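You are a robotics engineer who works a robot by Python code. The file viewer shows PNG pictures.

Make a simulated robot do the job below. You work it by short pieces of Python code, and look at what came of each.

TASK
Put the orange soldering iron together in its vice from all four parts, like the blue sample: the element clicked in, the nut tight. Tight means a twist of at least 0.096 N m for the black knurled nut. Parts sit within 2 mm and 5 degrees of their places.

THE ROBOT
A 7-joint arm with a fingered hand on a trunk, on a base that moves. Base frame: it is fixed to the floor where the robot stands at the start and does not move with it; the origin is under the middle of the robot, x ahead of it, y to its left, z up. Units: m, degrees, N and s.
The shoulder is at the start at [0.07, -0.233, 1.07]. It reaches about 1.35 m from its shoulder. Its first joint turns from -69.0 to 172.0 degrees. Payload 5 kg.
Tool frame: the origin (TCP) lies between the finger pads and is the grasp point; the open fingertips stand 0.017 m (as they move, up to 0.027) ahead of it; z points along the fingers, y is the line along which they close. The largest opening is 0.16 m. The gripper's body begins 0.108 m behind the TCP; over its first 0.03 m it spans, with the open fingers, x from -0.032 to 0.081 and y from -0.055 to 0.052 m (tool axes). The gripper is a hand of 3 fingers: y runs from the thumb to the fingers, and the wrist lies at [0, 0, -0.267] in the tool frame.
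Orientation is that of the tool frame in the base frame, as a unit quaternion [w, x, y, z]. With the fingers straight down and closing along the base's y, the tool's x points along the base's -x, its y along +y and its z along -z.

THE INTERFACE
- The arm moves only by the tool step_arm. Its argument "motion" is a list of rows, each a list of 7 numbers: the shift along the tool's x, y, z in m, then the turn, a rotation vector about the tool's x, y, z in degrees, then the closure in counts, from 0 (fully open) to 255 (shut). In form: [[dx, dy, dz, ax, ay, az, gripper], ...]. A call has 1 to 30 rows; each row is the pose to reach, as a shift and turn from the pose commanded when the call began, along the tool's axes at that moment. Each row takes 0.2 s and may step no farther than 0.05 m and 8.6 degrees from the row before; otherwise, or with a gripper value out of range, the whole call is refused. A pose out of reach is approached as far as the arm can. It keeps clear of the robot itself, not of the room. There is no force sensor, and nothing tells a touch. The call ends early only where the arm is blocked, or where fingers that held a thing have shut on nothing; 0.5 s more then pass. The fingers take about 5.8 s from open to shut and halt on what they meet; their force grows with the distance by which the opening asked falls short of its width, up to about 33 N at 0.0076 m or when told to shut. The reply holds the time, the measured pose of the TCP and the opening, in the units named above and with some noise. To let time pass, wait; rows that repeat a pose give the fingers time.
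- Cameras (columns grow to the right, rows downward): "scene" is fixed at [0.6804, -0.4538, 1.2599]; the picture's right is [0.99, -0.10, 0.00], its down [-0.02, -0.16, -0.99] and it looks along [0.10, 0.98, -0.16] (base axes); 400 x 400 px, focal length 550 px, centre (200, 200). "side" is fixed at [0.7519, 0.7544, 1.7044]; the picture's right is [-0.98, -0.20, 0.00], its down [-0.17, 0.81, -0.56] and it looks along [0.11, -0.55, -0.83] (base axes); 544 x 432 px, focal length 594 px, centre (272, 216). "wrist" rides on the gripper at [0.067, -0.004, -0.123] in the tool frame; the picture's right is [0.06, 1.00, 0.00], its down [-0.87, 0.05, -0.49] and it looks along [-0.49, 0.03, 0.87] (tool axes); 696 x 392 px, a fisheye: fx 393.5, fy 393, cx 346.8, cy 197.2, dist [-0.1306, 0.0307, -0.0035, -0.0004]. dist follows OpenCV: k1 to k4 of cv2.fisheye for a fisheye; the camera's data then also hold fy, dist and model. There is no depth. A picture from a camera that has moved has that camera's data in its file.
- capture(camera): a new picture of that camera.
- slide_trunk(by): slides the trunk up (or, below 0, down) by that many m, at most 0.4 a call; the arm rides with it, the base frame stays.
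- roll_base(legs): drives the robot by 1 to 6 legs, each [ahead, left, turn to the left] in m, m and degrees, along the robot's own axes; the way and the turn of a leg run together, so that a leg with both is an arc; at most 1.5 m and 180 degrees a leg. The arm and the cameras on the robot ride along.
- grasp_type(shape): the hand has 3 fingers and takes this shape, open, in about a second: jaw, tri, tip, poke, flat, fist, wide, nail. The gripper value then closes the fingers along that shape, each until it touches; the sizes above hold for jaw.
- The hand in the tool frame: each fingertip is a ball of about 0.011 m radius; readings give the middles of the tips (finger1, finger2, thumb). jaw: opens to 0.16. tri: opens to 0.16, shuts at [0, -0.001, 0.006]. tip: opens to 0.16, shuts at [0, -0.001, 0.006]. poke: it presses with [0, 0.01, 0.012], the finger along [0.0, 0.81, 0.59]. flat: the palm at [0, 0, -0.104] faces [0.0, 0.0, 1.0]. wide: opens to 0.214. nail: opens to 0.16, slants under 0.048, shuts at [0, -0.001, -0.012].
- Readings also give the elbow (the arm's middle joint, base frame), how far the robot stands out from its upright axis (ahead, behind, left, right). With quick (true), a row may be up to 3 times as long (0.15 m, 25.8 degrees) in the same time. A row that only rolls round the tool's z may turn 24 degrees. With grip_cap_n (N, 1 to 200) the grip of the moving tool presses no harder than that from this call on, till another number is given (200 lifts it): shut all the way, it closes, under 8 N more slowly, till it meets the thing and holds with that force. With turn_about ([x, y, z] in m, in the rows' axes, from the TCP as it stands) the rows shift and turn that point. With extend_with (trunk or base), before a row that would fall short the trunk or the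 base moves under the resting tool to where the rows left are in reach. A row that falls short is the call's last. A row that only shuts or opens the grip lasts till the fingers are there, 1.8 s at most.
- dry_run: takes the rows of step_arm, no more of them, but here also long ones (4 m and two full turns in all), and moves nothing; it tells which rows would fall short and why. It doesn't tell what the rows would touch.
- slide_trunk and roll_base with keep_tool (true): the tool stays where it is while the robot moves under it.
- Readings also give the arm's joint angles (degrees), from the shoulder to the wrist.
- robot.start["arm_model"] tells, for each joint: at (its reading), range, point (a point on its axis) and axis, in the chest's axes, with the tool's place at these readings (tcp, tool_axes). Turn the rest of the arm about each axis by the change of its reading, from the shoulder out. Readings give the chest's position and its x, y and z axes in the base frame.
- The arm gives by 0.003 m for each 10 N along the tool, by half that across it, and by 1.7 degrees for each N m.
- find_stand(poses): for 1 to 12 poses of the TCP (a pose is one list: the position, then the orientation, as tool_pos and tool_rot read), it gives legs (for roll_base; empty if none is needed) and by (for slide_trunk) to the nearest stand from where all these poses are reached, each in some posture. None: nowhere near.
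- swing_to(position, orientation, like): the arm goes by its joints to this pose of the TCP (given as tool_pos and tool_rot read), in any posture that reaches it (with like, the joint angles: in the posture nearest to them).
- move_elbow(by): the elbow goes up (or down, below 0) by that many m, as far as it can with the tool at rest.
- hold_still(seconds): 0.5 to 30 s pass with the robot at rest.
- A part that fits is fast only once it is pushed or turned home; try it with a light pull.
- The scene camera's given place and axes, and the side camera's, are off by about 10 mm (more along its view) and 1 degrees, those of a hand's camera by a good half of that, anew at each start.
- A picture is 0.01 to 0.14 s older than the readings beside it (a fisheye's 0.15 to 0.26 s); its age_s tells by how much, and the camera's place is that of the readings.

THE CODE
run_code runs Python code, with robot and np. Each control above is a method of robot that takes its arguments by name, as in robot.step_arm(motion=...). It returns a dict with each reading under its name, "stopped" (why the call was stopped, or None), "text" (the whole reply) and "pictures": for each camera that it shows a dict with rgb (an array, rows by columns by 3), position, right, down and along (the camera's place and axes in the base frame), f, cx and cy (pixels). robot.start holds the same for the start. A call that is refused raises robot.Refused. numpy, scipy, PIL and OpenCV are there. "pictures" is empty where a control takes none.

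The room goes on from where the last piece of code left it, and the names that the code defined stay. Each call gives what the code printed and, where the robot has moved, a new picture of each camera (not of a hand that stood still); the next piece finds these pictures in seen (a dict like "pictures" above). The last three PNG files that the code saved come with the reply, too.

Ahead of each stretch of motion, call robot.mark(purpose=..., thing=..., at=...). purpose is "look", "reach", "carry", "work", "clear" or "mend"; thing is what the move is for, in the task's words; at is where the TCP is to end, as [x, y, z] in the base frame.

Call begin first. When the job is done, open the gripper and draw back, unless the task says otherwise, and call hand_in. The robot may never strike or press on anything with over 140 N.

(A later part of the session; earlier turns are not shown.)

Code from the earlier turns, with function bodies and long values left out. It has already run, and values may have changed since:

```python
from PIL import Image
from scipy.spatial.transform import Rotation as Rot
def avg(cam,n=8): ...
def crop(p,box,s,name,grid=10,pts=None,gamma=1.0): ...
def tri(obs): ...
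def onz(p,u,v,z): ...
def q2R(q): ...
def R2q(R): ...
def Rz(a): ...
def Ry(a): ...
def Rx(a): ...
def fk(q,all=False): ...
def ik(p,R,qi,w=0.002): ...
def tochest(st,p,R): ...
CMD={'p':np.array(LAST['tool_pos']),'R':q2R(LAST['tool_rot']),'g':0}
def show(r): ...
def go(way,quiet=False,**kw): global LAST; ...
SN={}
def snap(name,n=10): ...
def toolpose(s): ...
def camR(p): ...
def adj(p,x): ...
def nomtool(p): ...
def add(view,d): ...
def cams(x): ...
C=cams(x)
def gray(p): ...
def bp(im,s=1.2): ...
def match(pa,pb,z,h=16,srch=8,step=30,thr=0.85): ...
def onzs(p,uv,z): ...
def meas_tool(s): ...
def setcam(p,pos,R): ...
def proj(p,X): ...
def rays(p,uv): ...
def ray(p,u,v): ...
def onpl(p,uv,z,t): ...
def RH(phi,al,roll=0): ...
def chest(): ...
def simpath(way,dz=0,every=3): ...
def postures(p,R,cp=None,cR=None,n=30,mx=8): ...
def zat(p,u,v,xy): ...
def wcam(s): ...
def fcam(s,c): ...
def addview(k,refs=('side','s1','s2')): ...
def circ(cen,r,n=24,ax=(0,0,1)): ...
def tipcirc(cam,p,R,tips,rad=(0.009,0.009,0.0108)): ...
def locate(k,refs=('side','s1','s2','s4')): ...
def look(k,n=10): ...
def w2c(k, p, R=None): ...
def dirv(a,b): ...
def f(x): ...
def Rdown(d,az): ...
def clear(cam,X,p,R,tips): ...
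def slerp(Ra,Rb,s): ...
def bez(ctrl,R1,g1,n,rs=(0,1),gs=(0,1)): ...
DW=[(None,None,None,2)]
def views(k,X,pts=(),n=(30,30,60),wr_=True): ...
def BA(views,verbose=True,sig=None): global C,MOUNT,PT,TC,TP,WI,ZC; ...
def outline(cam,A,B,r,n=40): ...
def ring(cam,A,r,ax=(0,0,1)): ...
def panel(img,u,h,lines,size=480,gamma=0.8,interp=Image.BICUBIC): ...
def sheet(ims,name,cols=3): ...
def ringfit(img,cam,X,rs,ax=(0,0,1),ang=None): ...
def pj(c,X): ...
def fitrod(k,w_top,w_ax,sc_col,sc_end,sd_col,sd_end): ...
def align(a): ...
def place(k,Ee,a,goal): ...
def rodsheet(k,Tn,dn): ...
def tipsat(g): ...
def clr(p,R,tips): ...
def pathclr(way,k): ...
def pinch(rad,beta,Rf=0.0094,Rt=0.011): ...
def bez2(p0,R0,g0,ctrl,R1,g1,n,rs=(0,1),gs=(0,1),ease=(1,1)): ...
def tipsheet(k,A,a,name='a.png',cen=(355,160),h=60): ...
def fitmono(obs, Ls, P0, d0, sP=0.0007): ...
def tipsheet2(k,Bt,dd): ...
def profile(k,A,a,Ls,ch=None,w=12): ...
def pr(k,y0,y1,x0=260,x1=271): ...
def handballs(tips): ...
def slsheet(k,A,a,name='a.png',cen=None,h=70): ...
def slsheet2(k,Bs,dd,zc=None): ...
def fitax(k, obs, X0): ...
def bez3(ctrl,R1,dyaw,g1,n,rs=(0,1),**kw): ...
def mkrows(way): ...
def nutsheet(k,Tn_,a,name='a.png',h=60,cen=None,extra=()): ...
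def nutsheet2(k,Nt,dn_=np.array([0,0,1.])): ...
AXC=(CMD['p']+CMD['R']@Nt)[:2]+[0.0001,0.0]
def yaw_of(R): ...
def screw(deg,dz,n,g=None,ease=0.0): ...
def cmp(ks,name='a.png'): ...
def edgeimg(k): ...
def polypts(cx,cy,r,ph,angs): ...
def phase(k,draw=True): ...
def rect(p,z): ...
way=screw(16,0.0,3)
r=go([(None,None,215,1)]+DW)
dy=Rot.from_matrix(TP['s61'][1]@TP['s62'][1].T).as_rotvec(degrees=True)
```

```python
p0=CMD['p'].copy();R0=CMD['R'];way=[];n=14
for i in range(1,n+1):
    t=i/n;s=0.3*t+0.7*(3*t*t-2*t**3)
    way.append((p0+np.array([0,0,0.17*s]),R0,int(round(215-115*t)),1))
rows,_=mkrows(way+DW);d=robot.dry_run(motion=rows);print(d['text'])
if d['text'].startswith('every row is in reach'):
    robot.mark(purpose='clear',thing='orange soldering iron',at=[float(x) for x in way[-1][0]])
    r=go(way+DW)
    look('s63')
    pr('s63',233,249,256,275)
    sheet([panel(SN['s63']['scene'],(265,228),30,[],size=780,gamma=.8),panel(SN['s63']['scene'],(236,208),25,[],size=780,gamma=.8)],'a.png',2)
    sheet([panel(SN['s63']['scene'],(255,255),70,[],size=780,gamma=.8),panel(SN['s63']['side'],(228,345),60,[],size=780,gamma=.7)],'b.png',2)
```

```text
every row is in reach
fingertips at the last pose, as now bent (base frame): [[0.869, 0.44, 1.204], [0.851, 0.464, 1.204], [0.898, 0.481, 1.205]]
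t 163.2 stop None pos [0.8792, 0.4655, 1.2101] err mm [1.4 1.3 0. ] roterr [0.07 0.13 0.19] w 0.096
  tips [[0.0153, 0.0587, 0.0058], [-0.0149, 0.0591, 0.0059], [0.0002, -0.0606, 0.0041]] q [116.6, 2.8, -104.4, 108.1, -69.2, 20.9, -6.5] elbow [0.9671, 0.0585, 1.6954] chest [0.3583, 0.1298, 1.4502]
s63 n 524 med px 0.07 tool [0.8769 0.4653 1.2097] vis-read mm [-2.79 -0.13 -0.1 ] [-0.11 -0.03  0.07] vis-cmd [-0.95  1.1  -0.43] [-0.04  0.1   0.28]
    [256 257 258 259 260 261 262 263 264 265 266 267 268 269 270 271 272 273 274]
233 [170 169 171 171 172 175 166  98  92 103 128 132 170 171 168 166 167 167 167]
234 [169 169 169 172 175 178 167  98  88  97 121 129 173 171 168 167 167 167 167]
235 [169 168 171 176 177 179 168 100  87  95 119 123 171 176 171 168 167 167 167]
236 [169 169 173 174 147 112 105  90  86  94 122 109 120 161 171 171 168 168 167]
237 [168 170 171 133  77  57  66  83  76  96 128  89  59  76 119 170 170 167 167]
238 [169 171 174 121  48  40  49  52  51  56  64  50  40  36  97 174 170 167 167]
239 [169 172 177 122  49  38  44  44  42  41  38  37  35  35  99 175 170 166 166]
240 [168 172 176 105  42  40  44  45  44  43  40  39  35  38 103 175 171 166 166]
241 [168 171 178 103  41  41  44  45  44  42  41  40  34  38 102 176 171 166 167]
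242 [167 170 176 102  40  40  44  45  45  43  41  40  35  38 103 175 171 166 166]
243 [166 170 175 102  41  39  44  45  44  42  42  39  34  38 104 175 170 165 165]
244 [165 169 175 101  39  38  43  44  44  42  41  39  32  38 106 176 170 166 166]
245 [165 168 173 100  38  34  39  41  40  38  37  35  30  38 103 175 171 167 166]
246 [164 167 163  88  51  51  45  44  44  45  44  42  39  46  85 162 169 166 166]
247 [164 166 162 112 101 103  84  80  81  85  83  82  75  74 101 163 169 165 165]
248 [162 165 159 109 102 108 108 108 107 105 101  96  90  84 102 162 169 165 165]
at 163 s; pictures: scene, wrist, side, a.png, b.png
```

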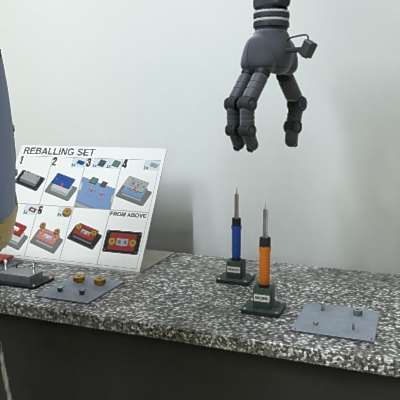

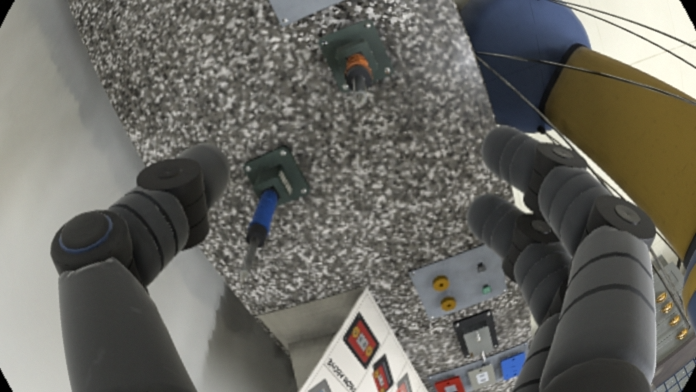

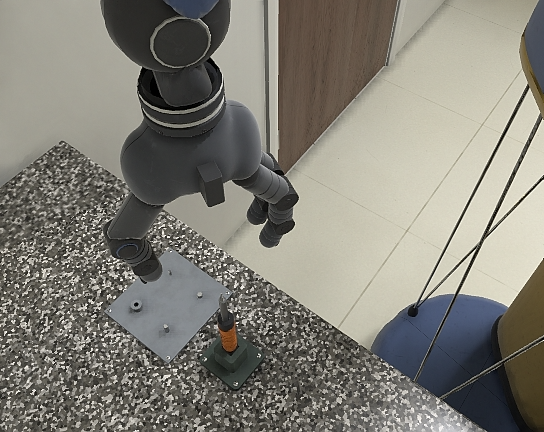

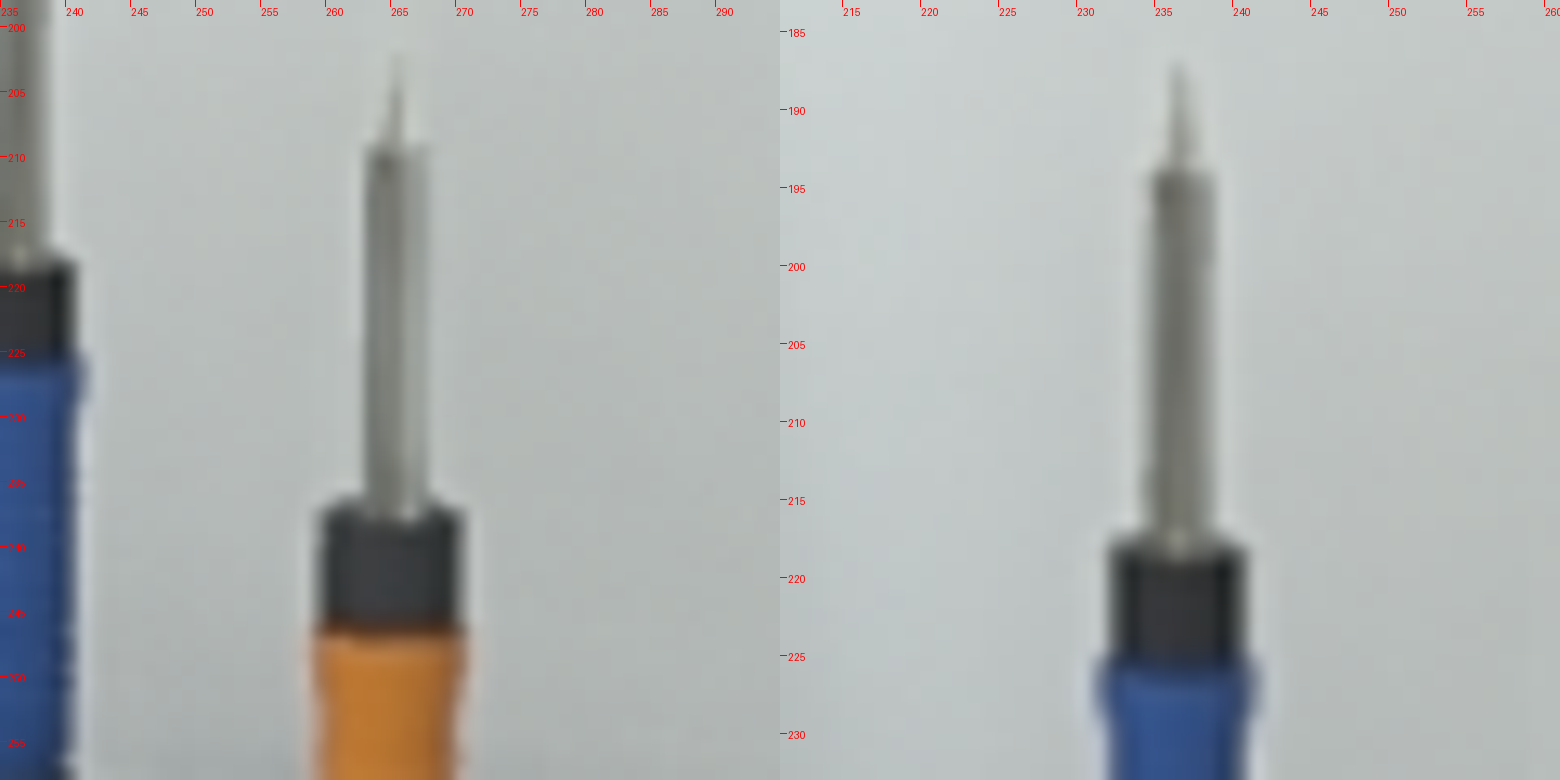

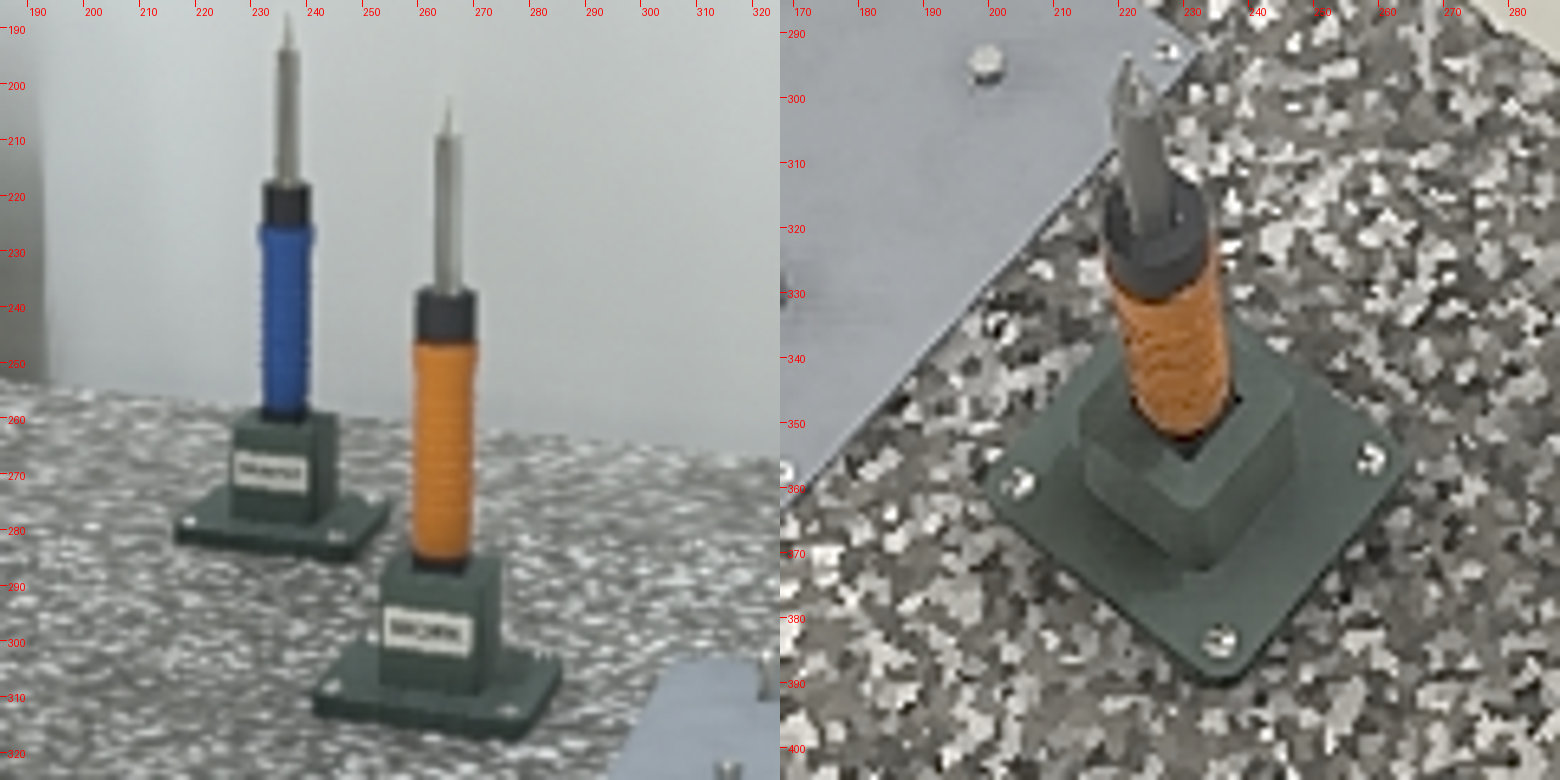

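```python
cs=C['scene']
for nm,(u,v),(ub,vb) in [('sleeve top',(265.5,209.3),(236.8,194.0)),('nut top',(265.1,237.2),(236.6,217.8)),('apex',(265.6,201.8),(236.7,187.0))]:
    print(nm,zat(cs,u,v,AXC),zat(cs,ub,vb,np.array([0.850,0.641])))
s0=robot.start['pictures']
g0=s0['scene']['rgb'].astype(float);g1=SN['s63']['scene']['flt']
print('handle foot, start',g0[282:291,261:267,0].mean(1).round());print('handle foot, now  ',g1[282:291,261:267,0].mean(1).round())
im=Image.new('RGB',(1088,832))
im.paste(Image.fromarray(s0['scene']['rgb']),(0,0));im.paste(Image.fromarray(g1.astype(np.uint8)),(544,0))
im.paste(Image.fromarray(s0['side']['rgb']),(0,400));im.paste(Image.fromarray(SN['s63']['side']['flt'].astype(np.uint8)),(544,400))
im.resize((1632,1248),Image.BICUBIC).save('a.png')
```

```text
sleeve top [0.8741 0.4617 1.0898] [0.8504 0.6409 1.0902]
nut top [0.8742 0.4617 1.0401] [0.8504 0.6409 1.0403]
apex [0.874  0.4617 1.1031] [0.85   0.641  1.1047]
handle foot, start [145. 137. 114.  58.  32.  32.  62.  71.  64.]
handle foot, now   [132. 124. 105.  53.  28.  28.  55.  61.  55.]
at 163 s; pictures: a.png
```

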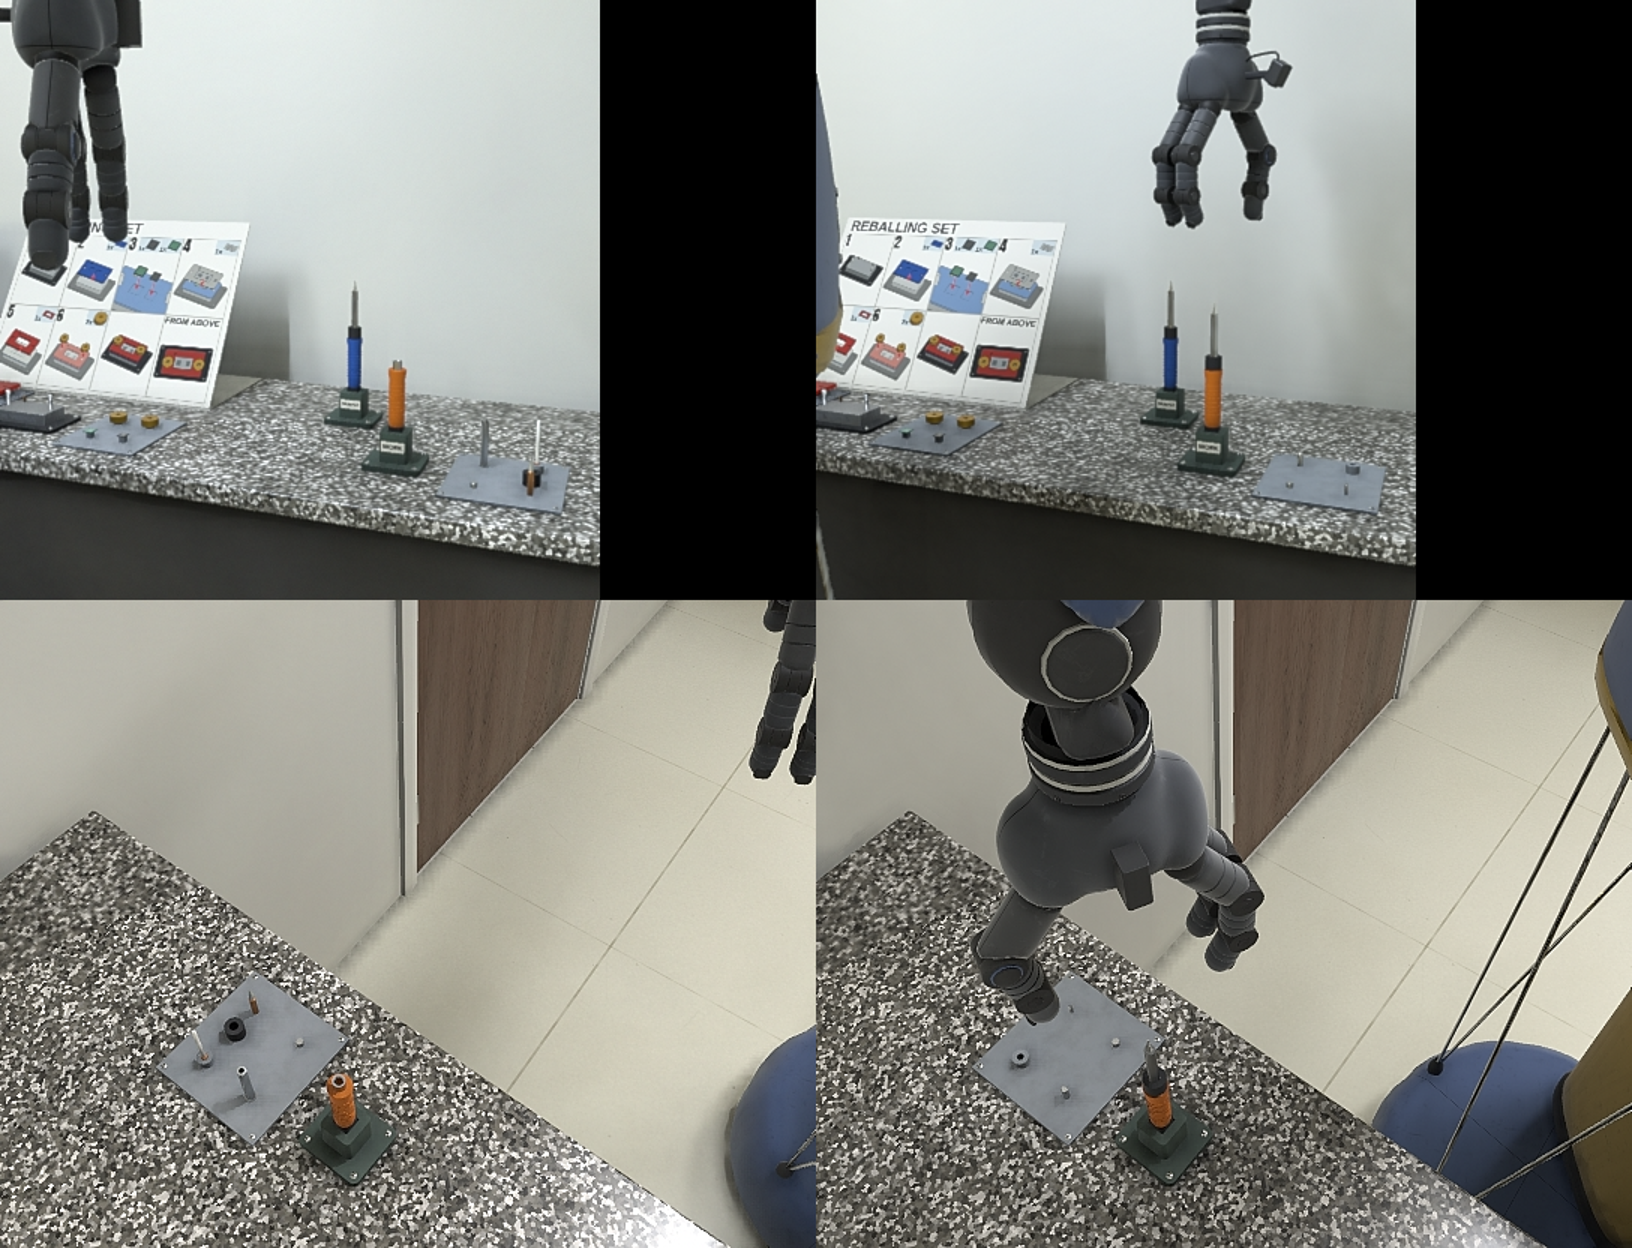

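```python
ps=[]
for k in ['s55','s62']:
    c=C[k];A=np.r_[AXC,1.1046];S=np.r_[AXC,1.0900];u=proj(c,(A+S)/2)
    ps.append(panel(SN[k]['wrist'],u,40,[],size=520,gamma=.8))
    ps.append(panel(SN[k]['wrist'],u,40,[ring(c,A,0.0005),ring(c,S,0.0043)],size=520,gamma=.8))
    print(k,proj(c,A),proj(c,S))
c=C['side'];u=proj(c,A);print(u)
ps.append(panel(SN['s63']['side'],u,12,[],size=520));ps.append(panel(SN['s63']['side'],u,12,[ring(c,A,0.0005),ring(c,S,0.0043)],size=520))
sheet([ps[i] for i in(0,2,4,1,3,5)],'a.png',3)
```

```text
s55 [376.0029 315.5019] [373.5643 274.9885]
s62 [376.1297 313.9944] [373.5305 273.6621]
[220.7804 292.9514]
at 163 s; pictures: a.png
```

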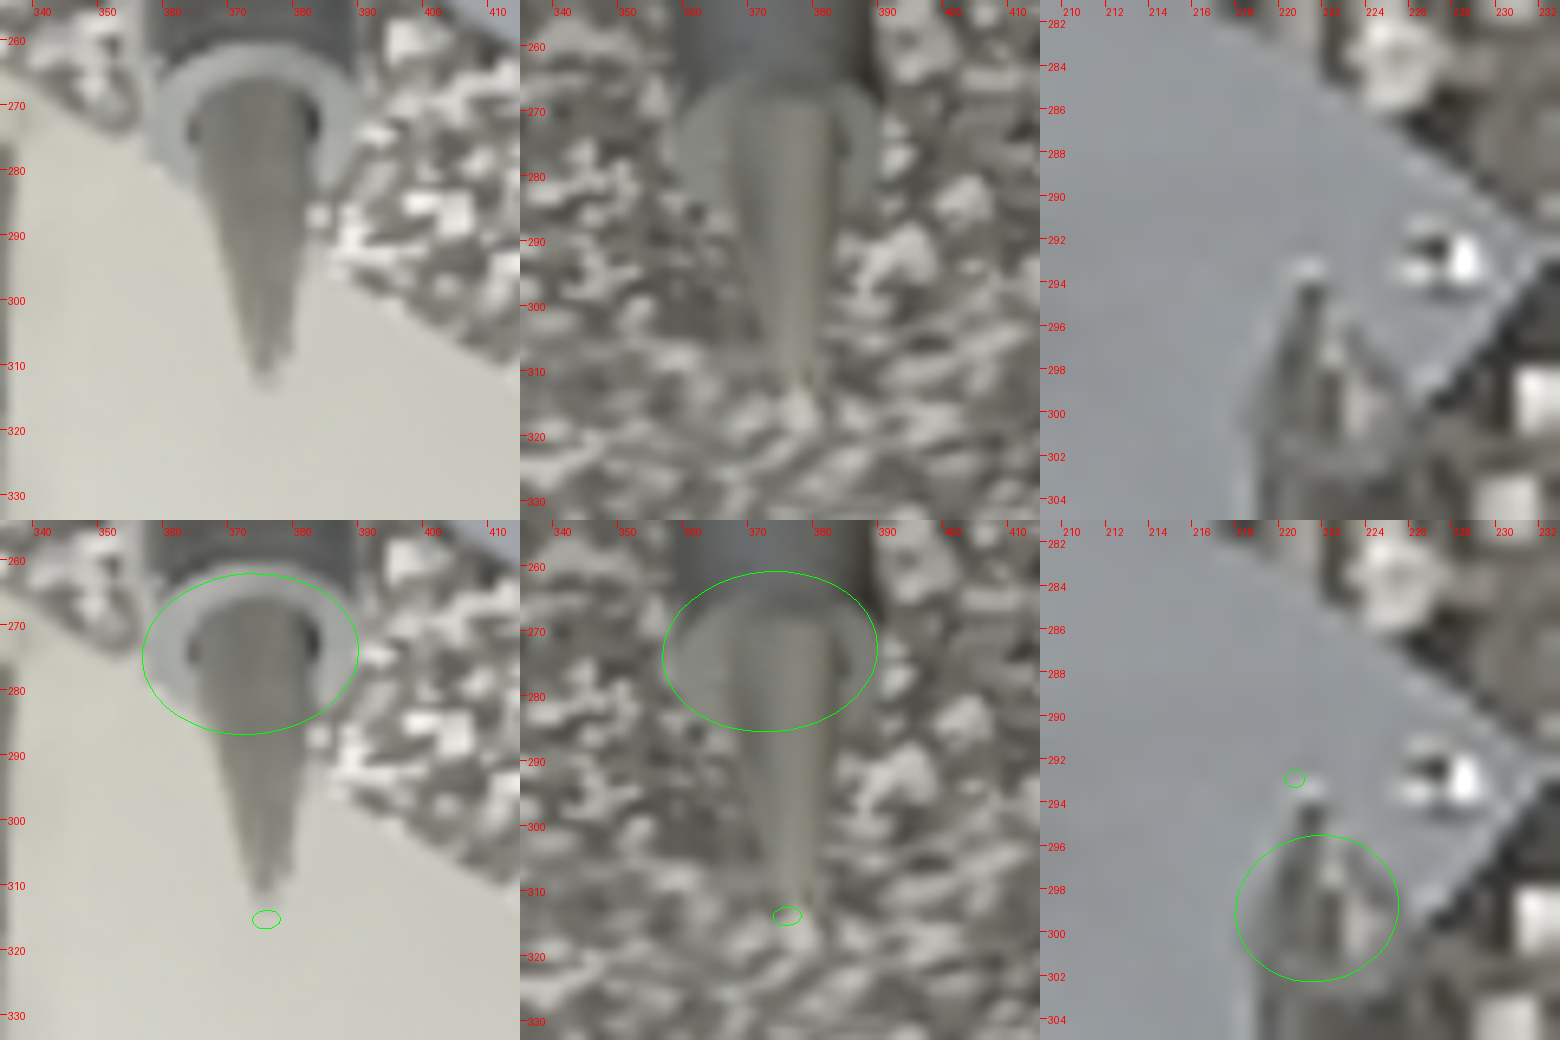

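Request:
hand_in()

```text
Handed in.
```

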